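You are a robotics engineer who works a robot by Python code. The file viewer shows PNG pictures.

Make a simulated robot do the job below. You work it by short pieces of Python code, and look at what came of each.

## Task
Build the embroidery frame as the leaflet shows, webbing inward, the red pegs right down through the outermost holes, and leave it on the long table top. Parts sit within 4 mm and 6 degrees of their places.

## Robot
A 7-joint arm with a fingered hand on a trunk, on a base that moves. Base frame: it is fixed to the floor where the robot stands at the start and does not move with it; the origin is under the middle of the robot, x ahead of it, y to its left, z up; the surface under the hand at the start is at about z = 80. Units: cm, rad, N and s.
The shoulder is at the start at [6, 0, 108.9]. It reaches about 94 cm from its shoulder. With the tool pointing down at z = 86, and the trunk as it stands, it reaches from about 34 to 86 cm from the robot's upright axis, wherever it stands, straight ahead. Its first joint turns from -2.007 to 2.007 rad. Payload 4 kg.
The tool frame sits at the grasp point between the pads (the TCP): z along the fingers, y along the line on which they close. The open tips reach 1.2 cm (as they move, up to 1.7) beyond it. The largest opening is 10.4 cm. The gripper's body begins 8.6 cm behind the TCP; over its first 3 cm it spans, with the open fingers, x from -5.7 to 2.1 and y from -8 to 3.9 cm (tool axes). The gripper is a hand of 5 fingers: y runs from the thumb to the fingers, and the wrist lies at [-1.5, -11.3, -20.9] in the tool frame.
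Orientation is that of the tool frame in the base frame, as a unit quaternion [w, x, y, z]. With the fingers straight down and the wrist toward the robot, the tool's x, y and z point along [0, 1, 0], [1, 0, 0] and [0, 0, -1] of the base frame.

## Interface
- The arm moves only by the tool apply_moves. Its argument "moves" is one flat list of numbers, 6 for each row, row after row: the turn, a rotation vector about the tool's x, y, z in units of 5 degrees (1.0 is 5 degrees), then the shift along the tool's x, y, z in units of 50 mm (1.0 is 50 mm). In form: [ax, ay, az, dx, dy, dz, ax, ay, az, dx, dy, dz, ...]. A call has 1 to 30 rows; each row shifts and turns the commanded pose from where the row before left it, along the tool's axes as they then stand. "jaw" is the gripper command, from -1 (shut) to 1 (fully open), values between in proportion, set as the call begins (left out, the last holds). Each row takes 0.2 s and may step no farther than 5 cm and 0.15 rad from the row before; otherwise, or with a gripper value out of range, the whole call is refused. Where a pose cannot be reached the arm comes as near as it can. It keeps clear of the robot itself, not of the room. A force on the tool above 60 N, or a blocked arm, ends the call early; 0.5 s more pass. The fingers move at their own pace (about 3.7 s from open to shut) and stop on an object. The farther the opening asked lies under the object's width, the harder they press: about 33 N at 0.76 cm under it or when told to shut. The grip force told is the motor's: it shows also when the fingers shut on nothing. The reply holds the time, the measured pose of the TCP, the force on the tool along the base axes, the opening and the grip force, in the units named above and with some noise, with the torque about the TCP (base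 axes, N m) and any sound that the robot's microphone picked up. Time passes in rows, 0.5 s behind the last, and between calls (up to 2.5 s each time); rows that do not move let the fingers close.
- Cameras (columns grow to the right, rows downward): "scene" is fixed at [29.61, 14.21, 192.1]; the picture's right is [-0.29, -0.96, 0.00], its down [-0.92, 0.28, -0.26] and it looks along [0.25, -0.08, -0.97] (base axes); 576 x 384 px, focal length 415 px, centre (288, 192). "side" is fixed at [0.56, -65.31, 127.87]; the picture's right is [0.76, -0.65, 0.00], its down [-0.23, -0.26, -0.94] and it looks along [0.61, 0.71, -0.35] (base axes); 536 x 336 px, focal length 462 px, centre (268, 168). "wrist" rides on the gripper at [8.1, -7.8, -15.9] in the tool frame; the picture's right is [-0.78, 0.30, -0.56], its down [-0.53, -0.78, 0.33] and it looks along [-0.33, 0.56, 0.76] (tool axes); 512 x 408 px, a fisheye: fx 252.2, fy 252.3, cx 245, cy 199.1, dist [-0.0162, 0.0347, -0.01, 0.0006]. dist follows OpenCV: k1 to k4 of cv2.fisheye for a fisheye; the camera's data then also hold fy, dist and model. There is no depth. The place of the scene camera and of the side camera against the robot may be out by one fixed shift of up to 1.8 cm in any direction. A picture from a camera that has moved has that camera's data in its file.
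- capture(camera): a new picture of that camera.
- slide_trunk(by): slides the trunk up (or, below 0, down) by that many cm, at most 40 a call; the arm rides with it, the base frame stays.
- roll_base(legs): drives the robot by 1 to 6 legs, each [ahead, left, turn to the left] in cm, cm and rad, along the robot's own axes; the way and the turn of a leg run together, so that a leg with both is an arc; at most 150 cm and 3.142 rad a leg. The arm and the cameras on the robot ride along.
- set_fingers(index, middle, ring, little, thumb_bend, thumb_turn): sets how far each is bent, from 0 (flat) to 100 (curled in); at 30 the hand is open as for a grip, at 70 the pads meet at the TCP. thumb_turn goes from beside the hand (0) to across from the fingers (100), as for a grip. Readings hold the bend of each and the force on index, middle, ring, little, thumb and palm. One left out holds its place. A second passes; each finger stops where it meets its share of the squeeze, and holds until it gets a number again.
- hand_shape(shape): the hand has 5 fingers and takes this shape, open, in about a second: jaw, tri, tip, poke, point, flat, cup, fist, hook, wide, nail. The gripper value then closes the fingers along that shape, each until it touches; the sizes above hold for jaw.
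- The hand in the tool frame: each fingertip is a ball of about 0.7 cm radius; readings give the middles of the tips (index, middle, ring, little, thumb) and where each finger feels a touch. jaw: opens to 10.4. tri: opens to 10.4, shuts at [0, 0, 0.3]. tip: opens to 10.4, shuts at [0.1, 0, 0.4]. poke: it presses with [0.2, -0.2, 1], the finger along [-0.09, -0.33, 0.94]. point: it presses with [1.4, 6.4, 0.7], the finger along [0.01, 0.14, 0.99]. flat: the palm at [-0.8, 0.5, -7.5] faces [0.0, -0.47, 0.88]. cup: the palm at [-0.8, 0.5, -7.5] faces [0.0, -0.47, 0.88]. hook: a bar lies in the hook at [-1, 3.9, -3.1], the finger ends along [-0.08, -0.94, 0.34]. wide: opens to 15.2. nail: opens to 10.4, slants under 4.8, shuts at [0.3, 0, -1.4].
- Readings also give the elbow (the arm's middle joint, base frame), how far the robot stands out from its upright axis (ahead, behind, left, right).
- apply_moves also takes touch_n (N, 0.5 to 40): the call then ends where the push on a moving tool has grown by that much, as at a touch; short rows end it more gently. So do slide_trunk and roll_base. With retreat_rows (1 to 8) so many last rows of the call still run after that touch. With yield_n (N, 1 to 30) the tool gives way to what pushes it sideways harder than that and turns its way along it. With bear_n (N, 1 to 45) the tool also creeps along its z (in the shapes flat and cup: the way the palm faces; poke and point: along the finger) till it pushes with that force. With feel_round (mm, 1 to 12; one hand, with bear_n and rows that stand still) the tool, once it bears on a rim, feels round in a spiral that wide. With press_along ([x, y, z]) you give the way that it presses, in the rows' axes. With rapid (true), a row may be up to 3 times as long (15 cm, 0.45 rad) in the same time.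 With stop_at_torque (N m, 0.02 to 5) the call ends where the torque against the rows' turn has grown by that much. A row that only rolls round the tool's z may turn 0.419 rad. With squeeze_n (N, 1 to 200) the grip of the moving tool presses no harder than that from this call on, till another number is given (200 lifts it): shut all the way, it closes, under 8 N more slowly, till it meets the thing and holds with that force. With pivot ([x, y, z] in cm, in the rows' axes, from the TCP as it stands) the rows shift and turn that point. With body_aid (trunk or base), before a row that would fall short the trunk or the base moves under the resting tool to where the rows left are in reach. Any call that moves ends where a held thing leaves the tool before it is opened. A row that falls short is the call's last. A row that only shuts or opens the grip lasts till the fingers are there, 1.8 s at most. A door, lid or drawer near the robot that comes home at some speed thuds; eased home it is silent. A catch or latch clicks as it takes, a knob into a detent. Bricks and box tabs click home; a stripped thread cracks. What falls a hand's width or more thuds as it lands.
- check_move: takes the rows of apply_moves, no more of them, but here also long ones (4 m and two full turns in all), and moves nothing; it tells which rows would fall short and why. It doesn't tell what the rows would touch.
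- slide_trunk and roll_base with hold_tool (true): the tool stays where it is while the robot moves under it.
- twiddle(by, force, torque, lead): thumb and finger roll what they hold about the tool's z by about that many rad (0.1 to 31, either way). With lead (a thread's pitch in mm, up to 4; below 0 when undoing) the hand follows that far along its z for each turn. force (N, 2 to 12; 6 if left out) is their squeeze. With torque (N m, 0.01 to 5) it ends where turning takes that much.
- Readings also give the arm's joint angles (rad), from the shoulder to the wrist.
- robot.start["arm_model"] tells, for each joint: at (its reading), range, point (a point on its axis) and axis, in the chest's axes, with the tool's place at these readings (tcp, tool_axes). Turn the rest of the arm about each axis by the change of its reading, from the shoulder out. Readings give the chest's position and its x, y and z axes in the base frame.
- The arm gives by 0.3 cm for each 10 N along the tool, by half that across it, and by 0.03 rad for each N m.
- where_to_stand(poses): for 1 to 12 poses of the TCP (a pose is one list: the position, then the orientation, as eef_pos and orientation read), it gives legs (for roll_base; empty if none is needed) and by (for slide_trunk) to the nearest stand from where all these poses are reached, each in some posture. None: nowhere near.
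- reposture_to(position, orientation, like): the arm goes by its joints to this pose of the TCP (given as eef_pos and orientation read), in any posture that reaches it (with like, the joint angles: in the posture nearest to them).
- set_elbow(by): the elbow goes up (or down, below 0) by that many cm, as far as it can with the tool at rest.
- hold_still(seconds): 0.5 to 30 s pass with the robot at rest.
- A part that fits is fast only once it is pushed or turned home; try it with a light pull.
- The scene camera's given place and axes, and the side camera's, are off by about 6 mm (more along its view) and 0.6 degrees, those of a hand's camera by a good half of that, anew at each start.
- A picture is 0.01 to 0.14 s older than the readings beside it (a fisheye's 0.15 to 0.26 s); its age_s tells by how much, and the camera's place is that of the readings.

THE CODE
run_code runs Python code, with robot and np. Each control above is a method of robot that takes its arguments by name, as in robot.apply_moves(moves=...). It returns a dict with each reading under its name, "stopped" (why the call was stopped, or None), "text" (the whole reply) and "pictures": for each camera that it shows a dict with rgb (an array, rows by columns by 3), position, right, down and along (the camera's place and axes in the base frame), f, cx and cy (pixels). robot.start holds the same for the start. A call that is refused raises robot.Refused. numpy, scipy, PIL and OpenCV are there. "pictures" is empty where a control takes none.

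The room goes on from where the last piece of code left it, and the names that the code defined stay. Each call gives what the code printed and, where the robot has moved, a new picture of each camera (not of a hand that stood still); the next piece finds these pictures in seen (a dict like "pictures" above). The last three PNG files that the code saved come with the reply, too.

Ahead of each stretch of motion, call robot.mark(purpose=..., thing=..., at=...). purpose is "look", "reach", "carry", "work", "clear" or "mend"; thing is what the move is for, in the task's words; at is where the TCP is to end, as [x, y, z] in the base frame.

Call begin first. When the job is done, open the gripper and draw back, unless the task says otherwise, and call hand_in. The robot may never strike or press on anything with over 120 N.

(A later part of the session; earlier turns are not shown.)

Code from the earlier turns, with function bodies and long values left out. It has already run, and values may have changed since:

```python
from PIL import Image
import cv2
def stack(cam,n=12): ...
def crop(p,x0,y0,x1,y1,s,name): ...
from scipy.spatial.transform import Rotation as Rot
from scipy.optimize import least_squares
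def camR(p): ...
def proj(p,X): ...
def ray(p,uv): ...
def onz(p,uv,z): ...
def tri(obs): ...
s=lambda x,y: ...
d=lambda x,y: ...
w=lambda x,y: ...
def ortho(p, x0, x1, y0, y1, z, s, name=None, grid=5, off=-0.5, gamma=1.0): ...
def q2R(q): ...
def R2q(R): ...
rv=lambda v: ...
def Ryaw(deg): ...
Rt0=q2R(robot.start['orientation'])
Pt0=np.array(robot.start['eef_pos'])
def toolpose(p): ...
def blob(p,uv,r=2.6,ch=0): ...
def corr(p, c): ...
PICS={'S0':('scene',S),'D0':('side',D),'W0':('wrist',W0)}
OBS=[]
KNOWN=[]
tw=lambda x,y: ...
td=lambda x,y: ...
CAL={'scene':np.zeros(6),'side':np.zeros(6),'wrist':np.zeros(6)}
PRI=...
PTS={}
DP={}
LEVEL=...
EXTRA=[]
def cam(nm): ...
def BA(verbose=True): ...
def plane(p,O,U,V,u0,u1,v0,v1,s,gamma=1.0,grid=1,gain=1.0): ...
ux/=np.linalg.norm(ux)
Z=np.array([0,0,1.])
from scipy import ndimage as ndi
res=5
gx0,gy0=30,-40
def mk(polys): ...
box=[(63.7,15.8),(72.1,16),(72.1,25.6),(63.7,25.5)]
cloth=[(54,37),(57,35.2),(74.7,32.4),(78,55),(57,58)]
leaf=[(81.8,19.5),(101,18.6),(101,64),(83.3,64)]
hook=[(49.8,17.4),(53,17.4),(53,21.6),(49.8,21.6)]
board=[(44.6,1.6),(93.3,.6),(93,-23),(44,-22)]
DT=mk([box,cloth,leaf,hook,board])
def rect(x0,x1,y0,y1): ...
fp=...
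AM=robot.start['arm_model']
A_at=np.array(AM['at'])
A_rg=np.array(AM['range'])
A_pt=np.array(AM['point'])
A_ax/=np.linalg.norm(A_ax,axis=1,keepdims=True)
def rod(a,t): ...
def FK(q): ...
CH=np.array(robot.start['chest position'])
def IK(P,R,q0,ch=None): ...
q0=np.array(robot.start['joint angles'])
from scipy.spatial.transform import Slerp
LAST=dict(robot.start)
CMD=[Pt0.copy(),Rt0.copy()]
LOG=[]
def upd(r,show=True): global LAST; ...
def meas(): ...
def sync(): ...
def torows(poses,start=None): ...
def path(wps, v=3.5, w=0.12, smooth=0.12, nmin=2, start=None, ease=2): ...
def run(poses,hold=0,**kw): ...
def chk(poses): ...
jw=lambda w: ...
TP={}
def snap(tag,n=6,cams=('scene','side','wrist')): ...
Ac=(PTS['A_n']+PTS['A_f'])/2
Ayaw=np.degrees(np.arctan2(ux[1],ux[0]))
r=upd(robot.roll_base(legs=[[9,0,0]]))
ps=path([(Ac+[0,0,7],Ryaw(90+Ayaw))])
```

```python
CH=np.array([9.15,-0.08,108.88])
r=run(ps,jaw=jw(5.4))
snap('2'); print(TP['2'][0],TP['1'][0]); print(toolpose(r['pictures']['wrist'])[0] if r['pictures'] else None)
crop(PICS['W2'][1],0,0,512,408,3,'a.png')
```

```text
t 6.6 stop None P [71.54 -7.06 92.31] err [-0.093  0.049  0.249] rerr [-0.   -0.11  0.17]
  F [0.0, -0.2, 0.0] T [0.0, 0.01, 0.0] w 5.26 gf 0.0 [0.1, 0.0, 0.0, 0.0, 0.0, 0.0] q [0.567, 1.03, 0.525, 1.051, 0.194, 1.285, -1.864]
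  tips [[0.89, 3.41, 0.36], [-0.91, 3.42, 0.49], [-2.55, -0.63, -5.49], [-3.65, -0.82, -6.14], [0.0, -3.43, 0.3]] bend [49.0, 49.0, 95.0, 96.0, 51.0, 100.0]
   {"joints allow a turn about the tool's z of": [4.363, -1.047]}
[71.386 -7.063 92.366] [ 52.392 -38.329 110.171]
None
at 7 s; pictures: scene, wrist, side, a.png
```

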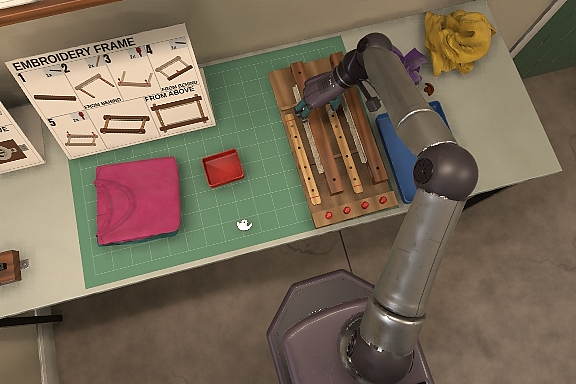

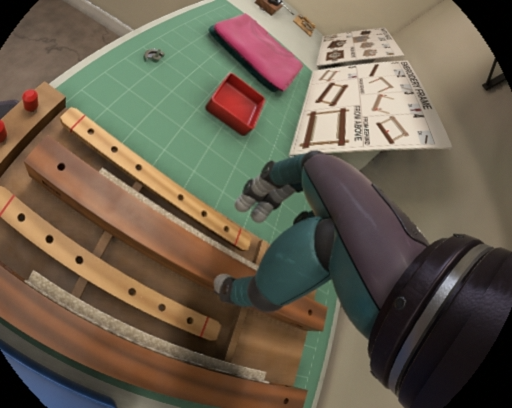

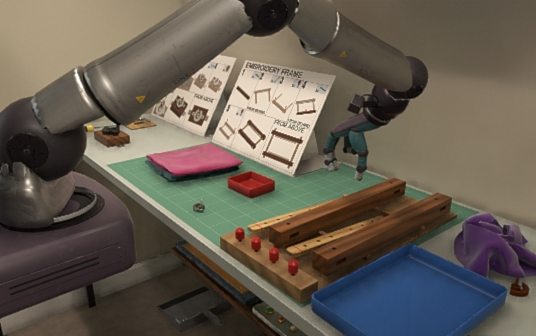

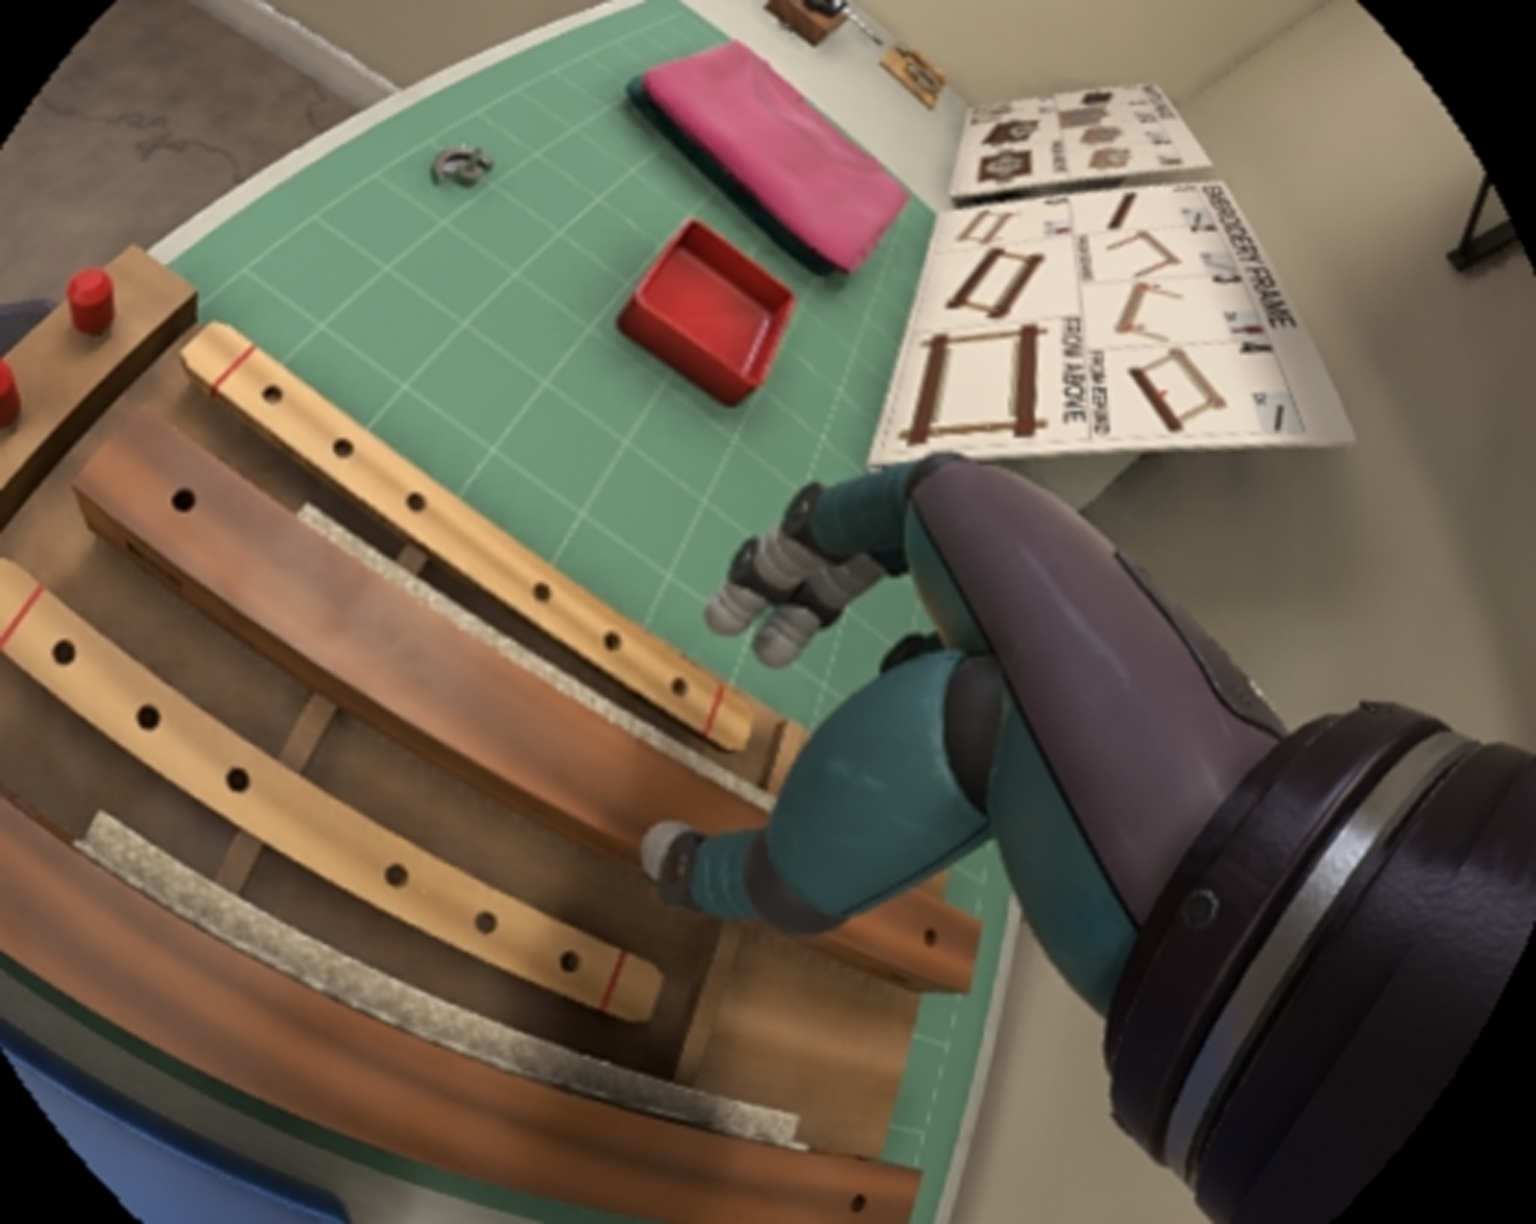

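```python
GP=np.array([53.1,5.35,np.radians(-2.0),5.0,5.0,79.95]) # grid origin x,y, angle, pitch x,y, z
GOBS={}
def gpt(g,ij):
    ij=np.asarray(ij,float); c,s_=np.cos(g[2]),np.sin(g[2]); a=ij[...,0]*g[3]; b=ij[...,1]*g[4]
    return np.stack([g[0]+c*a-s_*b,g[1]+s_*a+c*b,np.full_like(a,g[5])],-1)
def samp(p,X,img=None):
    uv=proj(p,X)-.5; img=np.asarray(p['rgb'],np.float32) if img is None else img
    if img.ndim==2: return ndi.map_coordinates(img,[uv[...,1],uv[...,0]],order=1,cval=0)
    return np.stack([ndi.map_coordinates(img[...,c],[uv[...,1],uv[...,0]],order=1,cval=0) for c in range(3)],-1)
def findgrid(nm,maxd=None):
    p=cam(nm); img=np.asarray(p['rgb'],np.float32); out=[]; t=np.linspace(-.32,.32,41)
    for i in range(0,9):
        for j in range(-4,11):
            c=np.array([i,j],float); ok=True
            dist=np.linalg.norm(gpt(GP,c)-p['position'])
            if nm[0]=='W' and dist>(maxd or 3.0*(p['position'][2]-80)): continue
            for it in range(2):
                A,B=np.meshgrid(c[0]+t,c[1]+t,indexing='ij'); v=samp(p,gpt(GP,np.stack([A,B],-1)),img)
                if not((v[...,1]>v[...,0]*1.08).all() and (v[...,1]>v[...,2]*1.12).all() and v[...,1].min()>60): ok=False;break
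                g=v[...,0]+v[...,1]; dd=[]
                for pr in (g.mean(1),g.mean(0)):
                    e=np.r_[0:5,36:41]; pr=pr-np.polyval(np.polyfit(t[e],pr[e],1),t); k=pr.argmax()
                    if pr[k]<5 or k<6 or k>34: ok=False;break
                    ww=np.clip(pr-0.35*pr[k],0,None)*(abs(np.arange(41)-k)<8); dd.append((ww*t).sum()/ww.sum())
                if not ok: break
                c=c+dd
            if ok: out.append(((i,j),proj(p,gpt(GP,c))))
    GOBS[nm]=out; return len(out)
def addholes(nm,keys,tol=3.0,dia=0.62):
    p=cam(nm); OBS[:]=[o for o in OBS if not(o[0]==nm and o[1] in keys)]; g=np.asarray(p['rgb'],float)@np.array([.5,.4,.1]); got=[]
    for k in keys:
        u=proj(p,PTS[k]); rad=p['f']*dia/2/np.linalg.norm(PTS[k]-p['position']); n=int(tol+1)
        if not(n+6<u[0]<g.shape[1]-n-6 and n+6<u[1]<g.shape[0]-n-6): continue
        gs=ndi.gaussian_filter(g,rad*.6)-ndi.gaussian_filter(g,rad*1.3); x0,y0=int(u[0]),int(u[1]); sub=gs[y0-n:y0+n+1,x0-n:x0+n+1]
        a,b=np.unravel_index(sub.argmin(),sub.shape)
        if sub.min()>-6: continue
        bb=blob(p,(x0-n+b+.5,y0-n+a+.5),rad+1.5)
        if bb is not None and np.linalg.norm(bb-u)<tol+1: OBS.append((nm,k,bb,0.15)); got.append((k,(bb-u).round(1).tolist()))
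    return got
DPS=np.array([.08,.08,.08,.0015,.0015,.0015])
def BA(verbose=True):
    global GP
    names=sorted({o[1] for o in OBS}); names=[k for k in names if sum(o[1]==k for o in OBS)>=2]
    for k in names:
        if k not in PTS: PTS[k]=tri([(cam(o[0]),o[2]) for o in OBS if o[1]==k])[0]
    idx={k:i for i,k in enumerate(names)}; cs=['scene','side','wrist']; G={}
    for n in PICS:
        o=[a for a in OBS if a[0]==n and a[1] in idx]; kn=[a for a in KNOWN if a[0]==n]; go=GOBS.get(n,[])
        if o or kn or go: G[n]=(np.array([idx[a[1]] for a in o],int),np.array([a[2] for a in o]+[a[1] for a in go]).reshape(-1,2),np.array([a[3] for a in o]+[0.2]*len(go)),np.array([a[0] for a in go]).reshape(-1,2),kn)
    wp=[n for n in G if n[0]=='W']
    x0=np.concatenate([CAL[c] for c in cs]+[GP]+[DP.get(n,np.zeros(6)) for n in wp]+[PTS[k] for k in names]); o3=24+6*len(wp)
    def f(x,rep=False):
        C={c:x[6*i:6*i+6] for i,c in enumerate(cs)}; g=x[18:24]; dp={n:x[24+6*i:30+6*i] for i,n in enumerate(wp)}; P=x[o3:].reshape(-1,3)
        r=[C[c]/PRI[c] for c in cs]+[dp[n]/DPS for n in wp]
        for n,(ii,uv,sg,gi,kn) in G.items():
            t,p=PICS[n]; e=proj(corr(p,C[t]+dp.get(n,0)),np.vstack([P[ii],gpt(g,gi)]))-uv; r.append((e/sg[:,None]).ravel()); ek=np.zeros(0)
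            if kn:
                ek=proj(corr(p,C[t]),np.array([a[1] for a in kn]))-np.array([a[2] for a in kn]); r.append((ek/np.array([a[3] for a in kn])[:,None]).ravel())
            if rep: print(n,len(ii),len(gi),'rms',[np.sqrt((a**2).mean()).round(2) for a in (e[:len(ii)],e[len(ii):]) if len(a)],ek.round(1).tolist())
        for L,sg in LEVEL:
            z=np.array([P[idx[k],2] for k in L if k in idx]); r.append((z-z.mean())/sg)
        for fn in EXTRA: r.append(np.atleast_1d(fn(lambda k:P[idx[k]])).ravel())
        return np.concatenate(r)
    so=least_squares(f,x0,x_scale='jac',loss='soft_l1',f_scale=1.5,max_nfev=15); x=so.x
    for i,c in enumerate(cs): CAL[c]=x[6*i:6*i+6]
    GP=x[18:24]
    for i,n in enumerate(wp): DP[n]=x[24+6*i:30+6*i]
    for k in names: PTS[k]=x[o3+3*idx[k]:o3+3*idx[k]+3]
    sd=np.sqrt(np.diag(np.linalg.pinv(so.jac.T@so.jac)))
    if verbose:
        f(x,True); print('grid',GP,sd[18:24])
        for i,c in enumerate(cs): print(c,CAL[c][:3],np.degrees(CAL[c][3:]),'sd',sd[6*i:6*i+3],np.degrees(sd[6*i+3:6*i+6]))
        for n in wp: print(n,DP[n][:3],np.degrees(DP[n][3:]))
    return {k:sd[o3+3*idx[k]:o3+3*idx[k]+3] for k in names}
HK=[k for k in PTS if k[0]=='s']+['A_n','A_f','B_n','B_f']
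for n in ('W1','W2'): print(n,addholes(n,HK,4))
for n in ('S0','D0','W0','W1','W2'): print(n,findgrid(n))
for k,u in (('leaf',(868,467)),('box_fl',(797,294)),('box_nl',(694,217)),('box_nr',(631,296))): OBS.append(('W2',k,np.array(u)/3,0.9))
P,R,ft=TP['2']
KNOWN+= [('W2',P+R@ft[0],np.array([727,613])/3,0.8),('W2',P+R@ft[1],np.array([775,645])/3,0.8)]
sd=BA()
for k in PTS: print(k,PTS[k],sd[k])
crop(PICS['D2'][1],310,120,390,200,12,'a.png')
crop(PICS['W2'][1],10,75,130,195,9,'b.png')
```

```text
W1 [('s1_2', [0.4, -0.1]), ('s1_3', [0.5, -0.0]), ('s2_0', [0.4, 0.1]), ('s2_1', [0.4, 0.0]), ('s2_2', [0.6, 0.1]), ('s2_3', [0.4, 0.2]), ('s2_4', [0.6, -0.0]), ('s2_5', [0.5, -0.0]), ('A_n', [0.4, -0.0]), ('A_f', [0.3, 0.1]), ('B_n', [0.3, 0.2]), ('B_f', [0.3, 0.2])]
W2 [('s1_0', [-1.5, -1.3]), ('s1_1', [-1.3, -1.3]), ('s1_2', [-1.2, -1.0]), ('s1_3', [-0.5, -0.6]), ('s1_4', [-0.3, -0.8]), ('s1_5', [0.1, -0.4]), ('s2_0', [-2.4, -0.3]), ('s2_1', [-1.9, 0.1]), ('s2_2', [-1.9, 0.4]), ('s2_3', [-1.2, 0.6]), ('s2_4', [-0.3, 1.0]), ('s2_5', [0.2, 1.1]), ('A_n', [-2.1, -1.1]), ('A_f', [1.3, 0.6])]
S0 36
D0 26
W0 21
W1 17
W2 22
S0 38 36 rms [np.float64(0.44), np.float64(0.08)] [[0.5, -0.1]]
D0 34 26 rms [np.float64(0.3), np.float64(0.11)] [[0.4, 1.1], [-0.1, -0.4], [0.6, 0.3], [-0.3, 0.1], [-0.3, 0.3]]
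W0 35 21 rms [np.float64(0.25), np.float64(0.16)] [[-0.1, 0.1], [0.2, -0.4], [0.2, 0.4]]
W1 12 17 rms [np.float64(0.06), np.float64(0.17)] []
W2 18 22 rms [np.float64(0.17), np.float64(0.11)] [[0.3, -0.8], [-0.2, 0.0]]
grid [52.733  5.157 -0.039  4.956  4.957 80.217] [0.102 0.111 0.002 0.014 0.015 0.118]
scene [0.313 0.566 1.376] [-0.326  0.121 -0.186] sd [0.276 0.26  0.259] [0.124 0.131 0.133]
side [-0.65   1.071 -0.272] [-0.027  0.118  0.208] sd [0.15  0.074 0.183] [0.05  0.124 0.063]
wrist [0.058 0.202 0.158] [ 0.127  0.124 -0.108] sd [0.042 0.043 0.086] [0.091 0.081 0.113]
W0 [ 0.045 -0.003 -0.002] [-0.036 -0.017 -0.003]
W1 [-0.019  0.015 -0.072] [ 0.001 -0.046 -0.022]
W2 [-0.044  0.09   0.023] [0.019 0.064 0.012]
A_f [87.92  -7.553 85.361] [0.135 0.124 0.103]
A_fr [91.177 -9.529 85.333] [0.192 0.163 0.101]
A_n [55.186 -6.936 85.341] [0.082 0.083 0.099]
A_nl [51.744 -5.176 85.33 ] [0.125 0.144 0.101]
A_nr [51.638 -8.557 85.331] [0.118 0.126 0.101]
B_f [ 87.541 -19.601  85.321] [0.126 0.11  0.1  ]
B_fr [ 90.8   -21.38   85.332] [0.196 0.154 0.101]
B_n [ 54.828 -19.071  85.326] [0.07  0.061 0.099]
B_nl [ 51.308 -17.328  85.332] [0.112 0.109 0.101]
B_nr [ 51.295 -20.799  85.333] [0.106 0.099 0.1  ]
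blk_fr [ 48.266 -21.567  82.856] [0.111 0.099 0.134]
blk_nl [44.719  1.382 82.853] [0.149 0.165 0.135]
blk_nr [ 44.279 -21.574  82.858] [0.106 0.096 0.134]
box_fl [71.887 25.281 83.026] [0.201 0.235 0.156]
box_fr [71.918 15.822 83.046] [0.215 0.252 0.158]
box_nl [63.713 25.15  83.012] [0.198 0.231 0.155]
box_nr [63.716 15.445 83.017] [0.164 0.199 0.153]
box_nrb [64.312 16.103 80.261] [0.245 0.317 0.197]
brd_fl [93.028  0.412 80.922] [0.322 0.205 0.344]
leaf [81.569 19.35  80.47 ] [0.231 0.25  0.227]
mat_fr [ 98.994 -24.358  80.259] [0.284 0.203 0.197]
mat_nl [47.452 62.815 80.245] [0.331 0.341 0.191]
mat_nr [ 43.856 -22.353  80.25 ] [0.11  0.099 0.163]
p1 [46.532 -2.651 84.48 ] [0.12  0.132 0.123]
p2 [46.48  -7.607 84.482] [0.113 0.119 0.123]
p3 [ 46.424 -12.605  84.483] [0.108 0.108 0.123]
p4 [ 46.34  -17.581  84.483] [0.104 0.098 0.123]
s1_0 [54.444 -0.933 83.408] [0.092 0.097 0.109]
s1_1 [57.91  -0.986 83.127] [0.093 0.099 0.11 ]
s1_2 [61.381 -1.06  82.894] [0.095 0.102 0.111]
s1_3 [67.313 -1.15  82.473] [0.102 0.108 0.117]
s1_4 [70.736 -1.255 82.292] [0.107 0.112 0.124]
s1_5 [74.254 -1.269 81.97 ] [0.114 0.117 0.126]
s2_0 [ 54.153 -12.678  83.346] [0.075 0.071 0.105]
s2_1 [ 57.617 -12.772  83.125] [0.077 0.073 0.106]
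s2_2 [ 61.077 -12.881  82.922] [0.079 0.076 0.108]
s2_3 [ 67.008 -13.049  82.476] [0.087 0.082 0.111]
s2_4 [ 70.504 -13.158  82.177] [0.093 0.087 0.114]
s2_5 [ 73.934 -13.272  82.   ] [0.1   0.092 0.116]
at 7 s; pictures: a.png, b.png
```

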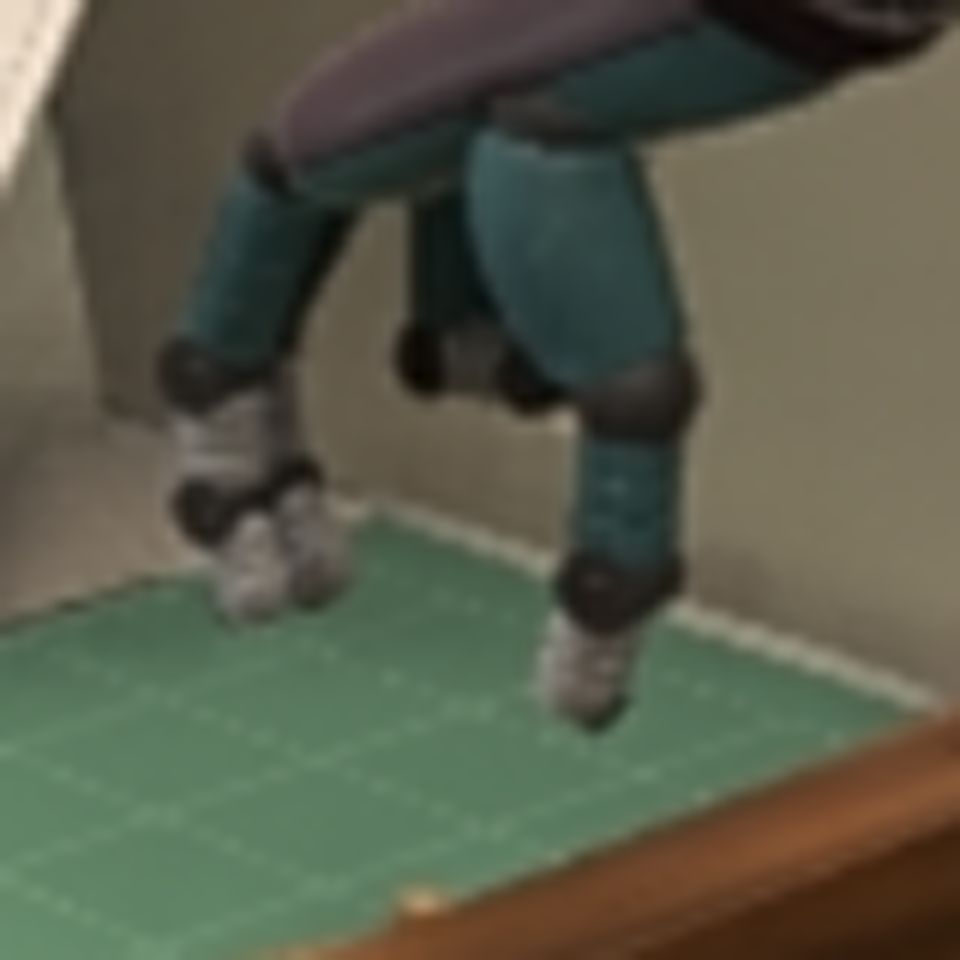

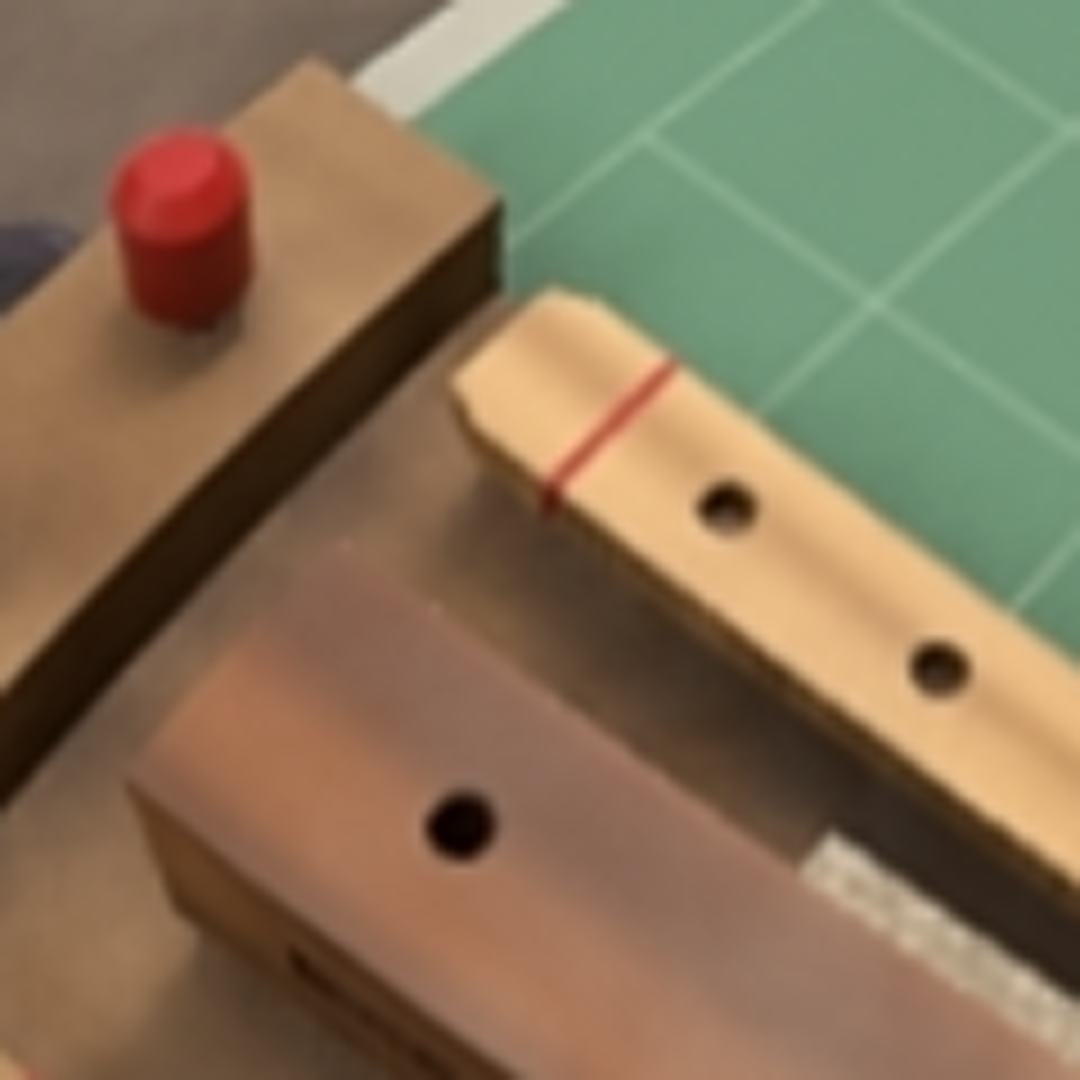

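```python
P,R,ft=TP['2']
KNOWN+=[('D2',P+R@ft[0],np.array([310+255/12,120+585/12]),0.8),('D2',P+R@ft[1],np.array([310+316/12,120+573/12]),0.8),('D2',P+R@ft[4],np.array([310+582/12,120+683/12]),0.8)]
EXTRA[:]=[lambda g:[(np.linalg.norm(g(a+'_n')-g(a+'_f'))-33)/0.02 for a in 'AB']]
sd=BA()
for k in HK+['p1','p2','p3','p4']: print(k,PTS[k],sd[k])
def frame(o,x):
    x=x/np.linalg.norm(x); y=np.cross(Z,x); y/=np.linalg.norm(y); return o,np.array([x,y,np.cross(x,y)]).T
def slatframe(n):
    X=np.array([PTS['%s_%d'%(n,i)] for i in range(6)]); t=np.array([-10,-6.5,-3,3,6.5,10]); return frame(X.mean(0),t@X/(t@t))
o,Rs=slatframe('s1'); o2,Rs2=slatframe('s2'); print(o,Rs[:,0],o2,Rs2[:,0])
ims=[plane(cam('W2'),o,Rs[:,0],Rs[:,1],-15,15,-2.5,2.5,50),plane(cam('W2'),o2,Rs2[:,0],Rs2[:,1],-15,15,-2.5,2.5,50),plane(cam('W1'),o2,Rs2[:,0],Rs2[:,1],-15,15,-2.5,2.5,50),plane(cam('D0'),o2,Rs2[:,0],Rs2[:,1],-15,15,-2.5,2.5,50)]
Image.fromarray(np.vstack(ims)).save('a.png')
oB,RB=frame((PTS['B_n']+PTS['B_f'])/2,PTS['B_f']-PTS['B_n']); oA,RA=frame((PTS['A_n']+PTS['A_f'])/2,PTS['A_f']-PTS['A_n'])
ims=[plane(cam(n),o_,R_[:,0],R_[:,1],-21,21,-3,4,35) for n,o_,R_ in (('W2',oA,RA),('W2',oB,RB),('S0',oA,RA),('W1',oB,RB))]
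Image.fromarray(np.vstack(ims)).save('b.png')
```

```text
S0 38 36 rms [np.float64(0.44), np.float64(0.08)] [[0.3, -0.1]]
D0 34 26 rms [np.float64(0.3), np.float64(0.11)] [[0.2, 1.0], [-0.4, -0.5], [0.2, 0.2], [-0.8, 0.1], [-0.1, -0.0]]
W0 35 21 rms [np.float64(0.25), np.float64(0.16)] [[-0.2, 0.2], [0.1, -0.3], [-0.0, 0.5]]
W1 12 17 rms [np.float64(0.06), np.float64(0.17)] []
D2 0 0 rms [] [[-0.4, 0.0], [0.2, -0.3], [-0.3, -0.4]]
W2 18 22 rms [np.float64(0.17), np.float64(0.11)] [[0.2, -0.8], [-0.4, 0.0]]
grid [52.714  5.445 -0.037  4.994  4.994 79.981] [0.077 0.072 0.002 0.006 0.008 0.081]
scene [0.105 0.747 0.743] [-0.3    0.081 -0.242] sd [0.268 0.251 0.16 ] [0.123 0.128 0.108]
side [-0.749  1.108 -0.731] [-0.033  0.077  0.181] sd [0.132 0.072 0.104] [0.048 0.097 0.057]
wrist [0.072 0.21  0.061] [ 0.158  0.1   -0.146] sd [0.041 0.04  0.097] [0.08  0.077 0.098]
W0 [ 0.045  0.038 -0.041] [-0.033 -0.013 -0.002]
W1 [-0.012  0.009 -0.088] [ 0.009 -0.031 -0.019]
W2 [0.02  0.015 0.25 ] [0.02  0.085 0.005]
s1_0 [54.444 -0.689 83.197] [0.071 0.067 0.077]
s1_1 [57.936 -0.739 82.914] [0.071 0.067 0.078]
s1_2 [61.432 -0.81  82.68 ] [0.072 0.068 0.079]
s1_3 [67.408 -0.895 82.256] [0.074 0.072 0.086]
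s1_4 [70.857 -0.996 82.073] [0.078 0.076 0.095]
s1_5 [74.402 -1.006 81.747] [0.082 0.079 0.097]
s2_0 [ 54.163 -12.52   83.134] [0.062 0.057 0.073]
s2_1 [ 57.651 -12.611  82.912] [0.062 0.057 0.074]
s2_2 [ 61.137 -12.718  82.708] [0.062 0.058 0.075]
s2_3 [ 67.111 -12.882  82.26 ] [0.065 0.061 0.079]
s2_4 [ 70.633 -12.988  81.959] [0.068 0.064 0.082]
s2_5 [ 74.089 -13.1    81.78 ] [0.071 0.068 0.085]
A_n [55.196 -6.734 85.142] [0.065 0.059 0.066]
A_f [88.188 -7.321 85.156] [0.068 0.084 0.064]
B_n [ 54.843 -18.959  85.128] [0.061 0.052 0.066]
B_f [ 87.833 -19.454  85.114] [0.064 0.083 0.064]
p1 [46.473 -2.427 84.279] [0.106 0.116 0.099]
p2 [46.426 -7.418 84.28 ] [0.102 0.108 0.099]
p3 [ 46.374 -12.452  84.281] [0.099 0.101 0.099]
p4 [ 46.295 -17.464  84.281] [0.098 0.094 0.098]
[64.413 -0.856 82.478] [ 0.997 -0.017 -0.07 ] [ 64.131 -12.803  82.459] [ 0.997 -0.029 -0.07 ]
at 7 s; pictures: a.png, b.png
```

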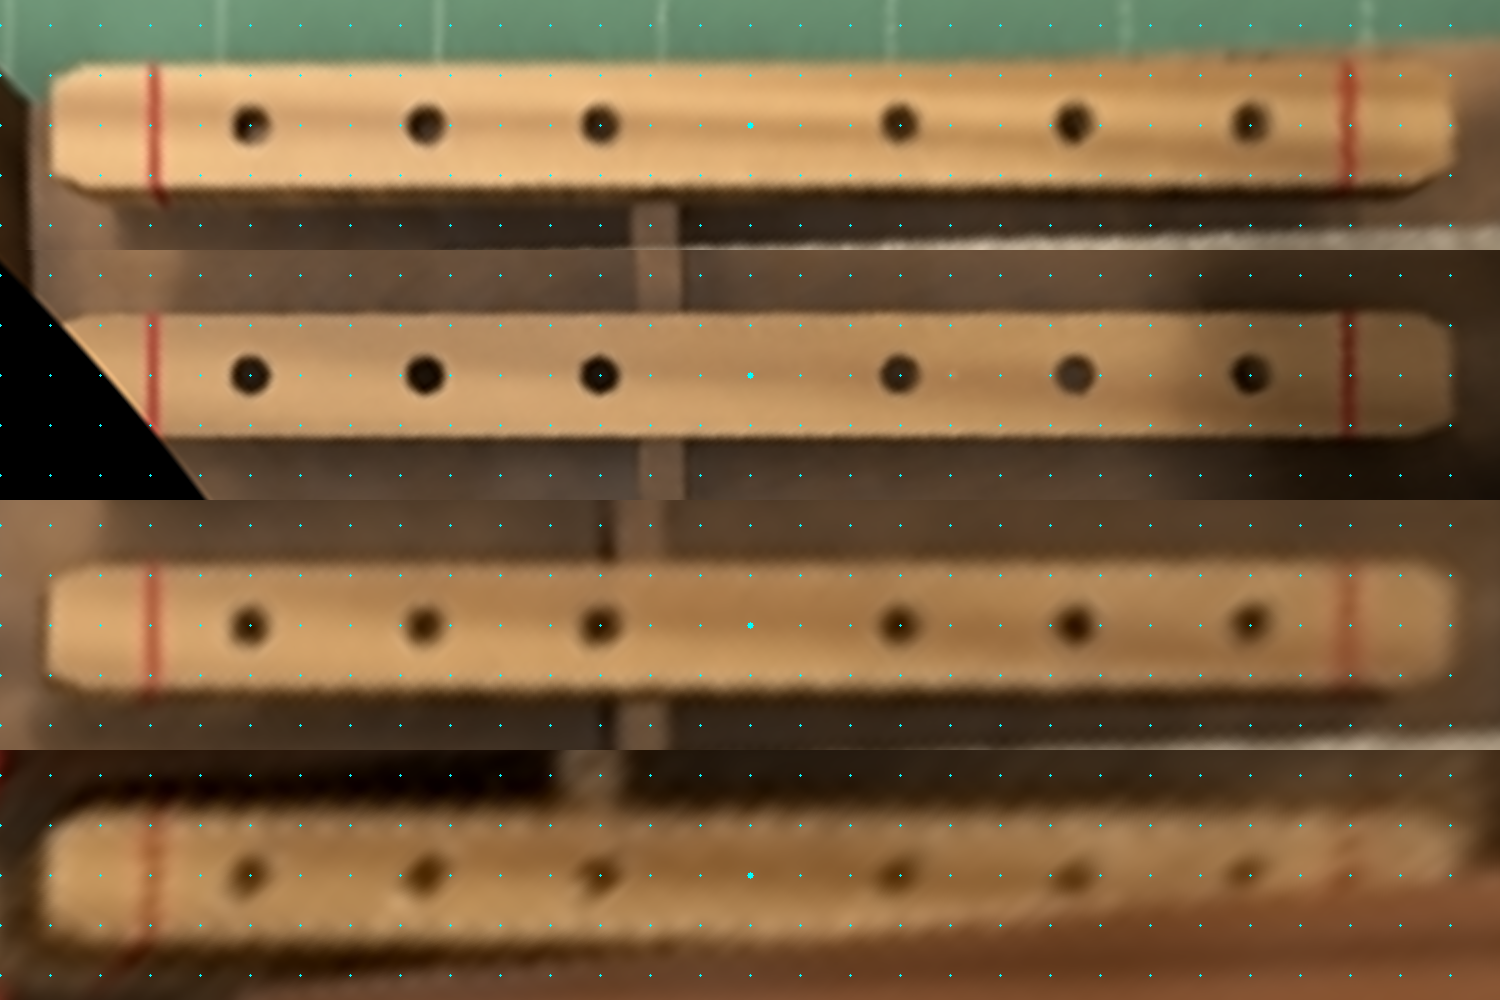

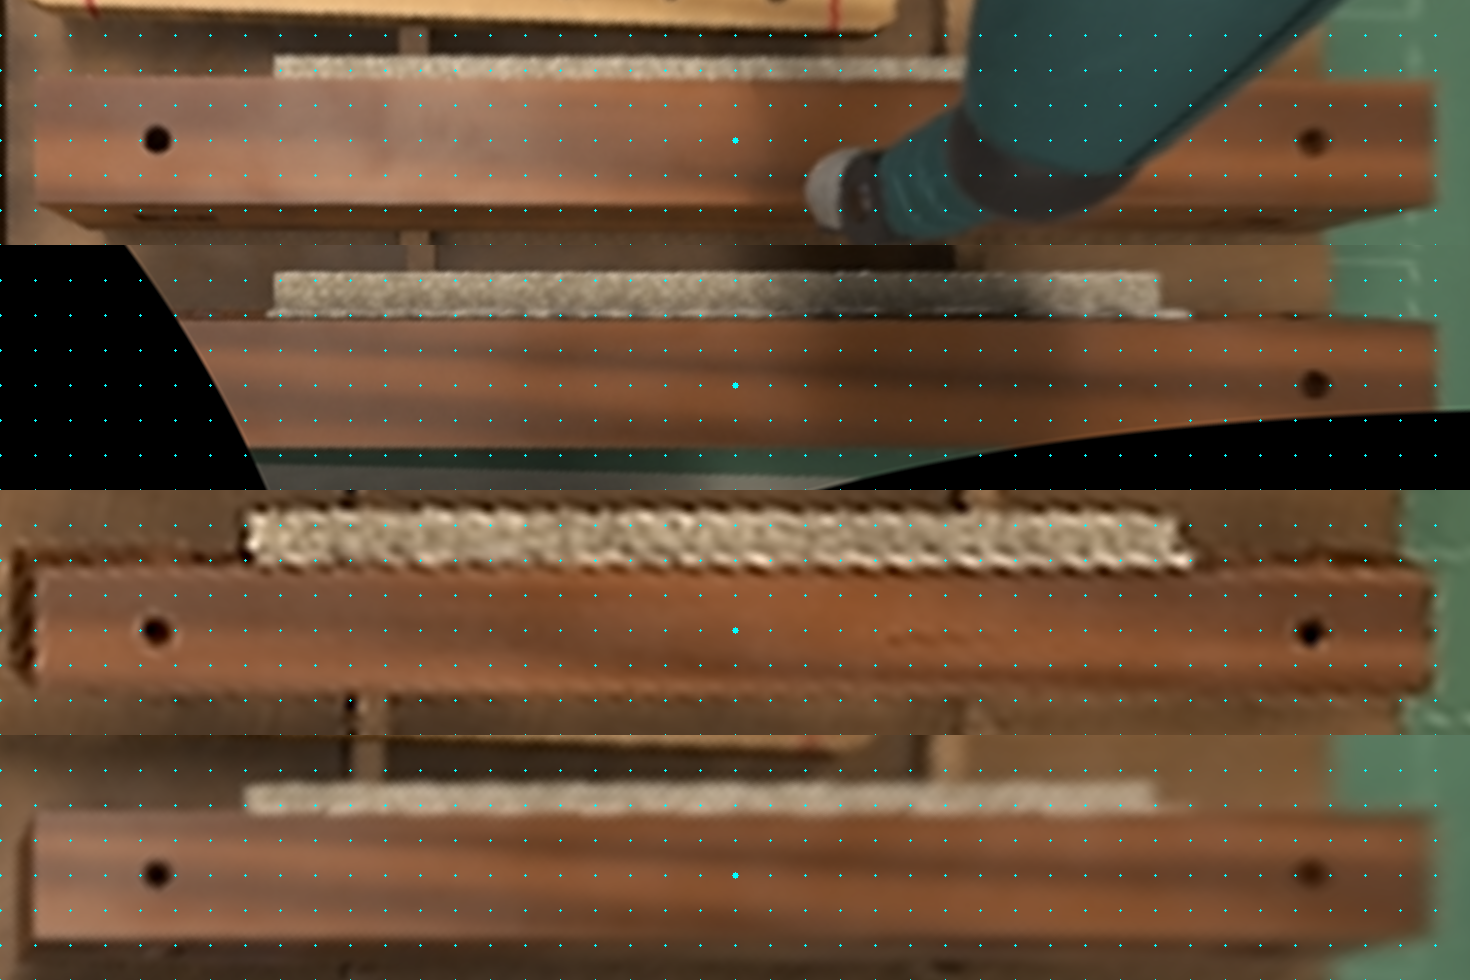

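```python
def vis(tag):
    n='W'+tag; return toolpose(corr(PICS[n][1],DP.get(n,np.zeros(6))))
def loc(tag,keys=(),verbose=True):
    n='W'+tag; DP[n]=np.zeros(6)
    for it in range(2):
        findgrid(n); addholes(n,list(keys),3 if it==0 else 1.2)
        o=[a for a in OBS if a[0]==n]; go=GOBS[n]
        X=np.array([PTS[a[1]] for a in o]+[gpt(GP,a[0]) for a in go]).reshape(-1,3); uv=np.array([a[2] for a in o]+[a[1] for a in go]).reshape(-1,2)
        so=least_squares(lambda x:np.r_[x/DPS,((proj(corr(PICS[n][1],CAL['wrist']+x),X)-uv)/0.15).ravel()],DP[n],loss='soft_l1',f_scale=1.5); DP[n]=so.x
    P,R=vis(tag)
    if verbose: print('loc',tag,len(o),len(go),'rms',(0.15*np.sqrt(np.mean(so.fun[6:]**2))).round(2),'P',P,'-cmd',P-CMD[0],np.degrees(Rot.from_matrix(R@CMD[1].T).as_rotvec()),'-read',P-TP[tag][0],np.degrees(Rot.from_matrix(R@TP[tag][1].T).as_rotvec()))
    return P,R
DPS=np.array([.12,.12,.12,.0015,.0015,.0015])
BA(False)
P,R=loc('2',HK); OFF=P-CMD[0]
oA,RA=frame((PTS['A_n']+PTS['A_f'])/2,PTS['A_f']-PTS['A_n']); Ayaw=np.degrees(np.arctan2(RA[1,0],RA[0,0])); print(oA,Ayaw)
tgt=oA+[0,0,-0.25]
robot.mark(purpose='reach',thing='rail',at=tgt.tolist())
run(path([(tgt-OFF,Ryaw(90+Ayaw))],v=1.8))
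snap('3'); loc('3',HK);
```

```text
loc 2 18 22 rms 0.14 P [71.528 -6.912 92.194] -cmd [-0.106  0.196  0.133] [ 0.294 -0.268  0.072] -read [ 0.142  0.151 -0.171] [ 0.058 -0.035 -0.017]
[71.692 -7.025 85.147] -1.0438135260588484
t 8.3 stop None P [71.75 -7.17 85.16] err [-0.047  0.051  0.396] rerr [-0.   -0.11  0.01]
  F [0.6, 0.2, 0.0] T [0.02, 0.02, -0.02] w 5.26 gf 0.1 [0.0, 0.0, 0.0, 0.0, 0.0, 0.0] q [0.559, 1.152, 0.51, 1.045, 0.173, 1.189, -1.923]
  tips [[0.89, 3.41, 0.36], [-0.91, 3.42, 0.49], [-2.55, -0.63, -5.49], [-3.65, -0.82, -6.14], [0.0, -3.43, 0.3]] bend [49.0, 49.0, 95.0, 96.0, 51.0, 100.0]
   {"joints allow a turn about the tool's z of": [4.712, -1.396]}
loc 3 11 22 rms 0.11 P [71.599 -7.083 85.188] -cmd [-0.198  0.138  0.424] [ 0.345 -0.27  -0.103] -read [ 0.064 -0.006  0.084] [ 0.206 -0.024  0.008]
at 8 s; pictures: scene, wrist, side
```

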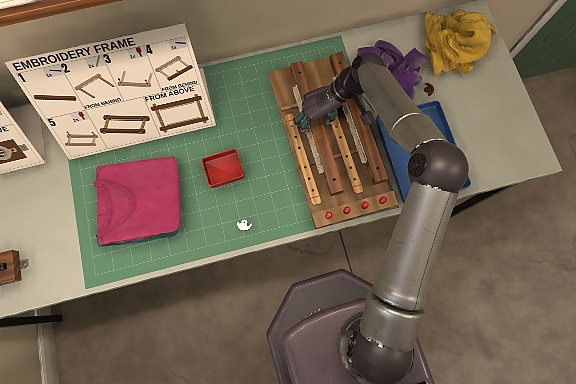

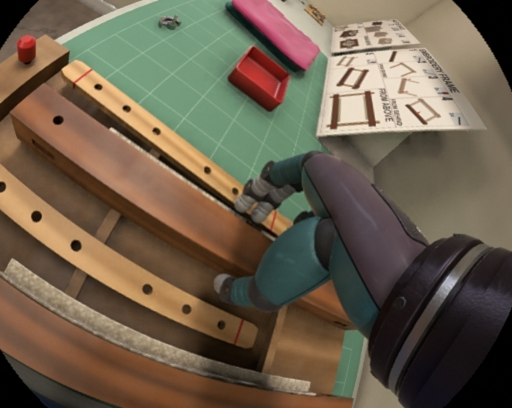

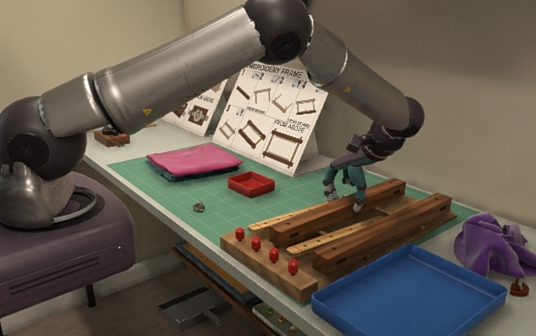

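```python
P,R=vis('3'); 
def aim(Pt,Rt,P,R):
    # commanded pose that brings the seen pose (P,R) to (Pt,Rt)
    return CMD[0]+(np.array(Pt)-P), Rt@R.T@CMD[1]
run(path([aim(tgt,Ryaw(90+Ayaw),P,R)],ease=0,nmin=1),hold=5,jaw=-1,squeeze_n=20)
snap('4'); loc('4',[k for k in HK if k[0]!='A']);
print(onz(cam('W4'),blob(cam('W4'),proj(cam('W4'),PTS['A_n']),6),85.147),PTS['A_n'])
ims=[plane(cam(n),PTS['A_n']-1.8*RA[:,1],RA[:,0],Z,-5,8,-4.5,1,100,0.6) for n in ('W3',)]+[plane(cam('W3'),o-1.2*Rs[:,1],Rs[:,0],Rs[:,2],-15,-2,-2,2,100,0.7)]
Image.fromarray(np.vstack(ims)).save('a.png')
```

```text
t 10.1 stop None P [71.73 -6.96 84.76] err [-0.16   0.203  0.287] rerr [ 0.35 -0.27 -0.2 ]
  F [0.3, 1.1, 3.1] T [0.15, 0.02, -0.1] w 3.53 gf 20.0 [10.3, 8.8, 0.0, 0.0, 17.6, 0.0] q [0.552, 1.159, 0.506, 1.038, 0.171, 1.187, -1.918]
  tips [[0.92, 2.73, 0.43], [-0.73, 2.43, 0.26], [-2.5, -0.66, -6.01], [-3.63, -0.74, -6.66], [0.02, -2.41, 0.31]] bend [53.0, 58.0, 98.0, 99.0, 57.0, 100.0]
   {'mean force': [0.16, 1.0, 2.51], 'touch': [[1.34, 3.08, 1.19], [-0.8, 1.86, 0.41], None, None, [0.06, -1.93, 0.25]], "joints allow a turn about the tool's z of": [4.712, -1.396]}
loc 4 10 21 rms 0.12 P [71.758 -6.946 84.752] -cmd [-0.132  0.217  0.279] [ 0.383 -0.377 -0.262] -read [-0.045  0.132 -0.097] [0.18  0.016 0.043]
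[55.176 -6.67  85.147] [55.195 -6.724 85.139]
at 10 s; pictures: scene, wrist, side, a.png
```

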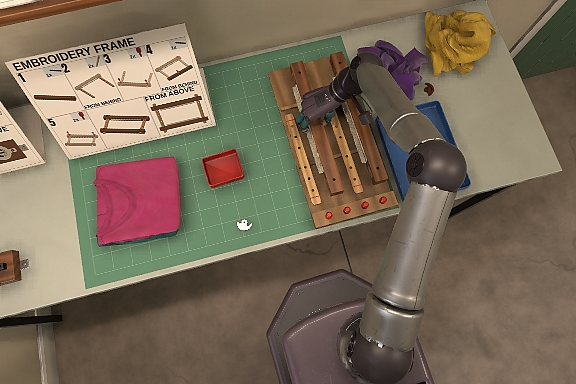

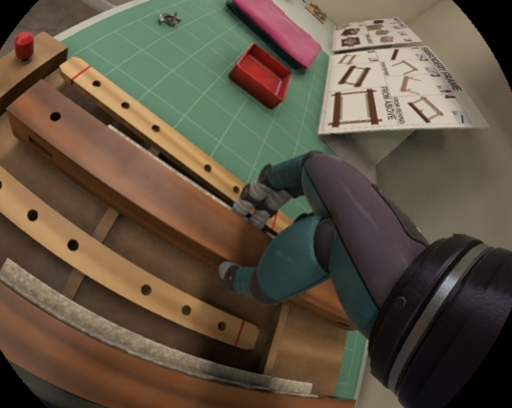

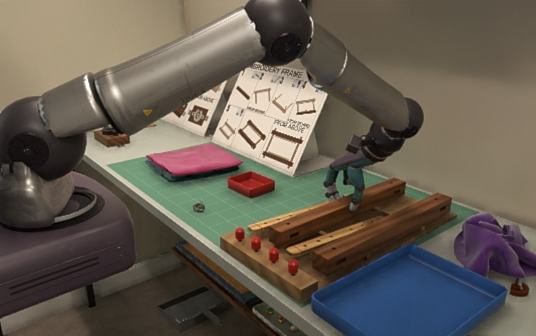

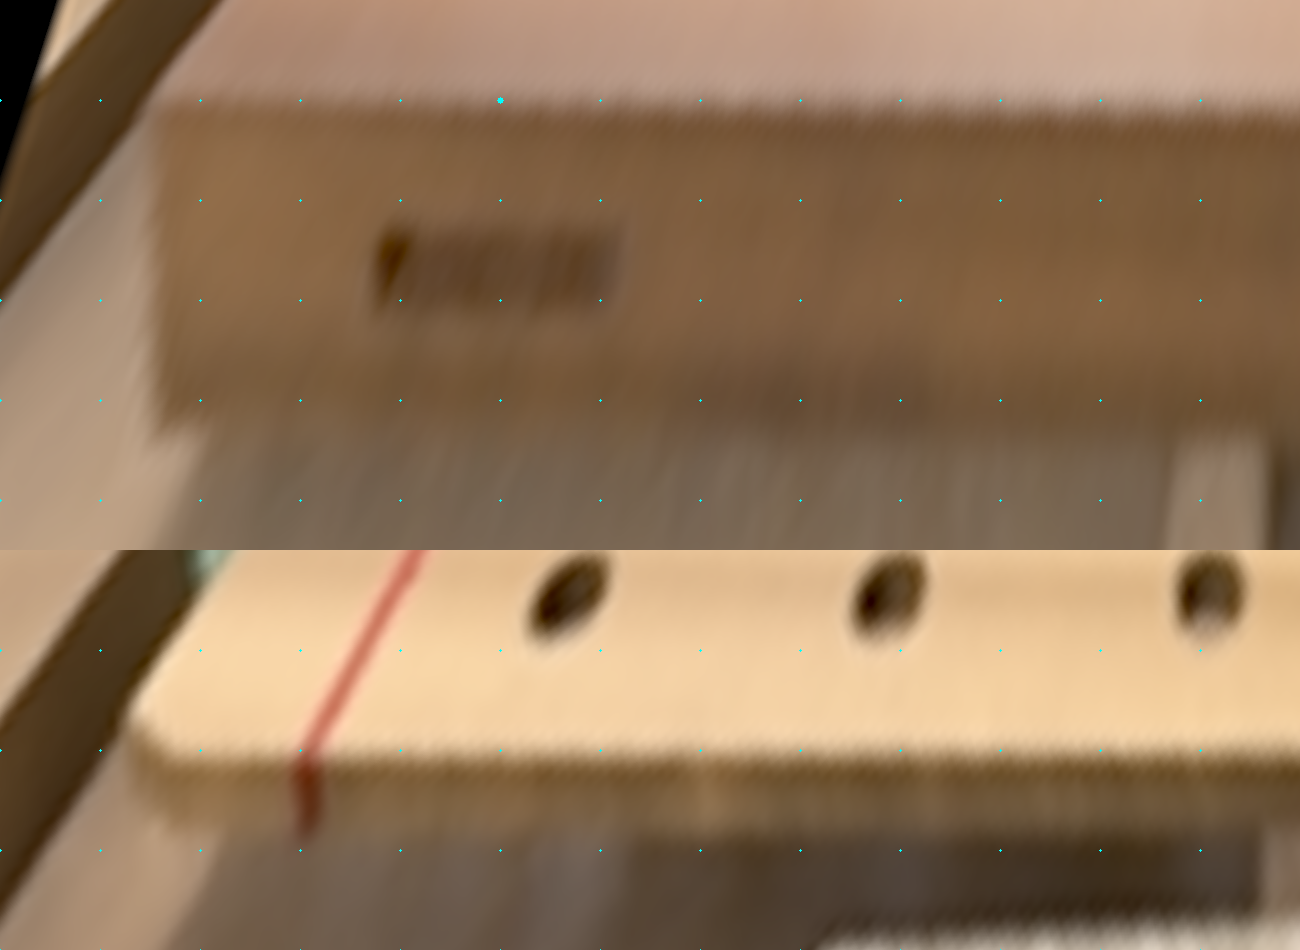

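```python
robot.mark(purpose='mend',thing='rail',at=[71.7,-7.0,85.0])
run([(CMD[0]+[-0.05,0.03,0.3],CMD[1])],jaw=jw(4.1))
run([],hold=3,jaw=-1,squeeze_n=20)
snap('4'); loc('4',[k for k in HK if k[0]!='A']);
print(onz(cam('W4'),blob(cam('W4'),proj(cam('W4'),PTS['A_n']),6),85.147),PTS['A_n'])
```

```text
t 10.9 stop None P [71.68 -7.14 85.03] err [-0.16  -0.007  0.257] rerr [ 0.   -0.38 -0.2 ]
  F [0.4, 0.7, 0.4] T [0.0, -0.03, -0.01] w 4.14 gf 0.1 [0.1, 0.1, 0.0, 0.0, 0.0, 0.0] q [0.553, 1.15, 0.506, 1.047, 0.169, 1.187, -1.916]
  tips [[0.95, 3.1, 0.4], [-0.81, 2.7, 0.32], [-2.5, -0.66, -6.01], [-3.49, -0.68, -6.7], [-0.04, -2.68, 0.35]] bend [52.0, 55.0, 98.0, 100.0, 55.0, 100.0]
   {"joints allow a turn about the tool's z of": [4.712, -1.396]}
t 12.4 stop None P [71.71 -7.12 85.02] err [-0.13   0.013  0.247] rerr [ 0.   -0.38 -0.2 ]
  F [1.6, 0.1, 0.3] T [0.01, -0.01, -0.03] w 3.25 gf 19.8 [9.0, 8.9, 0.0, 0.0, 18.2, 0.0] q [0.553, 1.15, 0.506, 1.045, 0.169, 1.187, -1.916]
  tips [[0.92, 2.43, 0.32], [-0.82, 2.46, 0.33], [-2.5, -0.67, -6.29], [-3.62, -0.71, -6.83], [0.04, -2.37, 0.32]] bend [57.0, 57.0, 100.0, 100.0, 57.0, 100.0]
   {'mean force': [-0.11, 0.12, 0.21], 'touch': [[0.81, 2.03, 0.43], [-0.87, 1.98, 0.32], None, None, [-0.01, -1.93, 0.29]], "joints allow a turn about the tool's z of": [4.712, -1.396]}
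loc 4 10 22 rms 0.13 P [71.641 -7.012 84.953] -cmd [-0.199  0.121  0.18 ] [ 0.141 -0.337 -0.272] -read [ 0.144  0.059 -0.101] [ 0.227 -0.124 -0.012]
[55.117 -6.813 85.147] [55.195 -6.724 85.139]
at 12 s; pictures: scene, wrist, side
```

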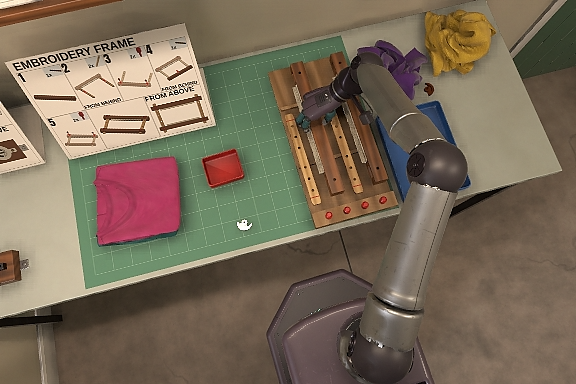

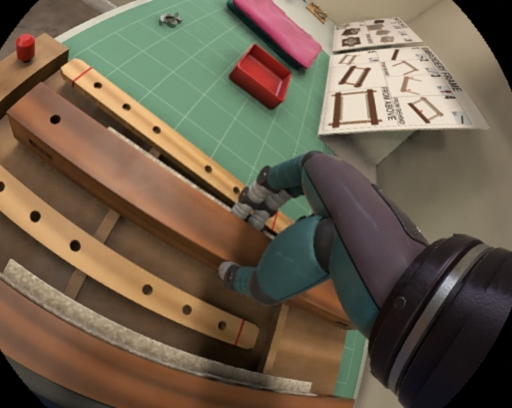

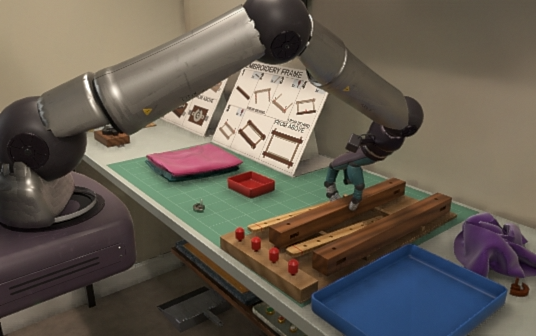

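```python
P,R=vis('4'); zg=P[2]
dest=np.array([61.5,30.3,zg-1.75])
ps=path([(CMD[0]+[0,0,8],CMD[1]),((63,11,93.5),Ryaw(-1)),((61.2,30.3,92),Ryaw(-91)),((61.3,30.3,88.0),Ryaw(-91))],v=3.5,w=0.14,smooth=0.06,ease=3)
r=chk(ps)
```

```text
29 every row is in reach
fingertips at the last pose, as now bent (base frame): [[62.0, 28.0, 87.8], [60.3, 28.0, 87.9], [58.6, 31.2, 94.5], [57.5, 31.2, 95.0], [61.2, 32.8, 87.9]]
at 12 s; pictures: scene, wrist, side
```

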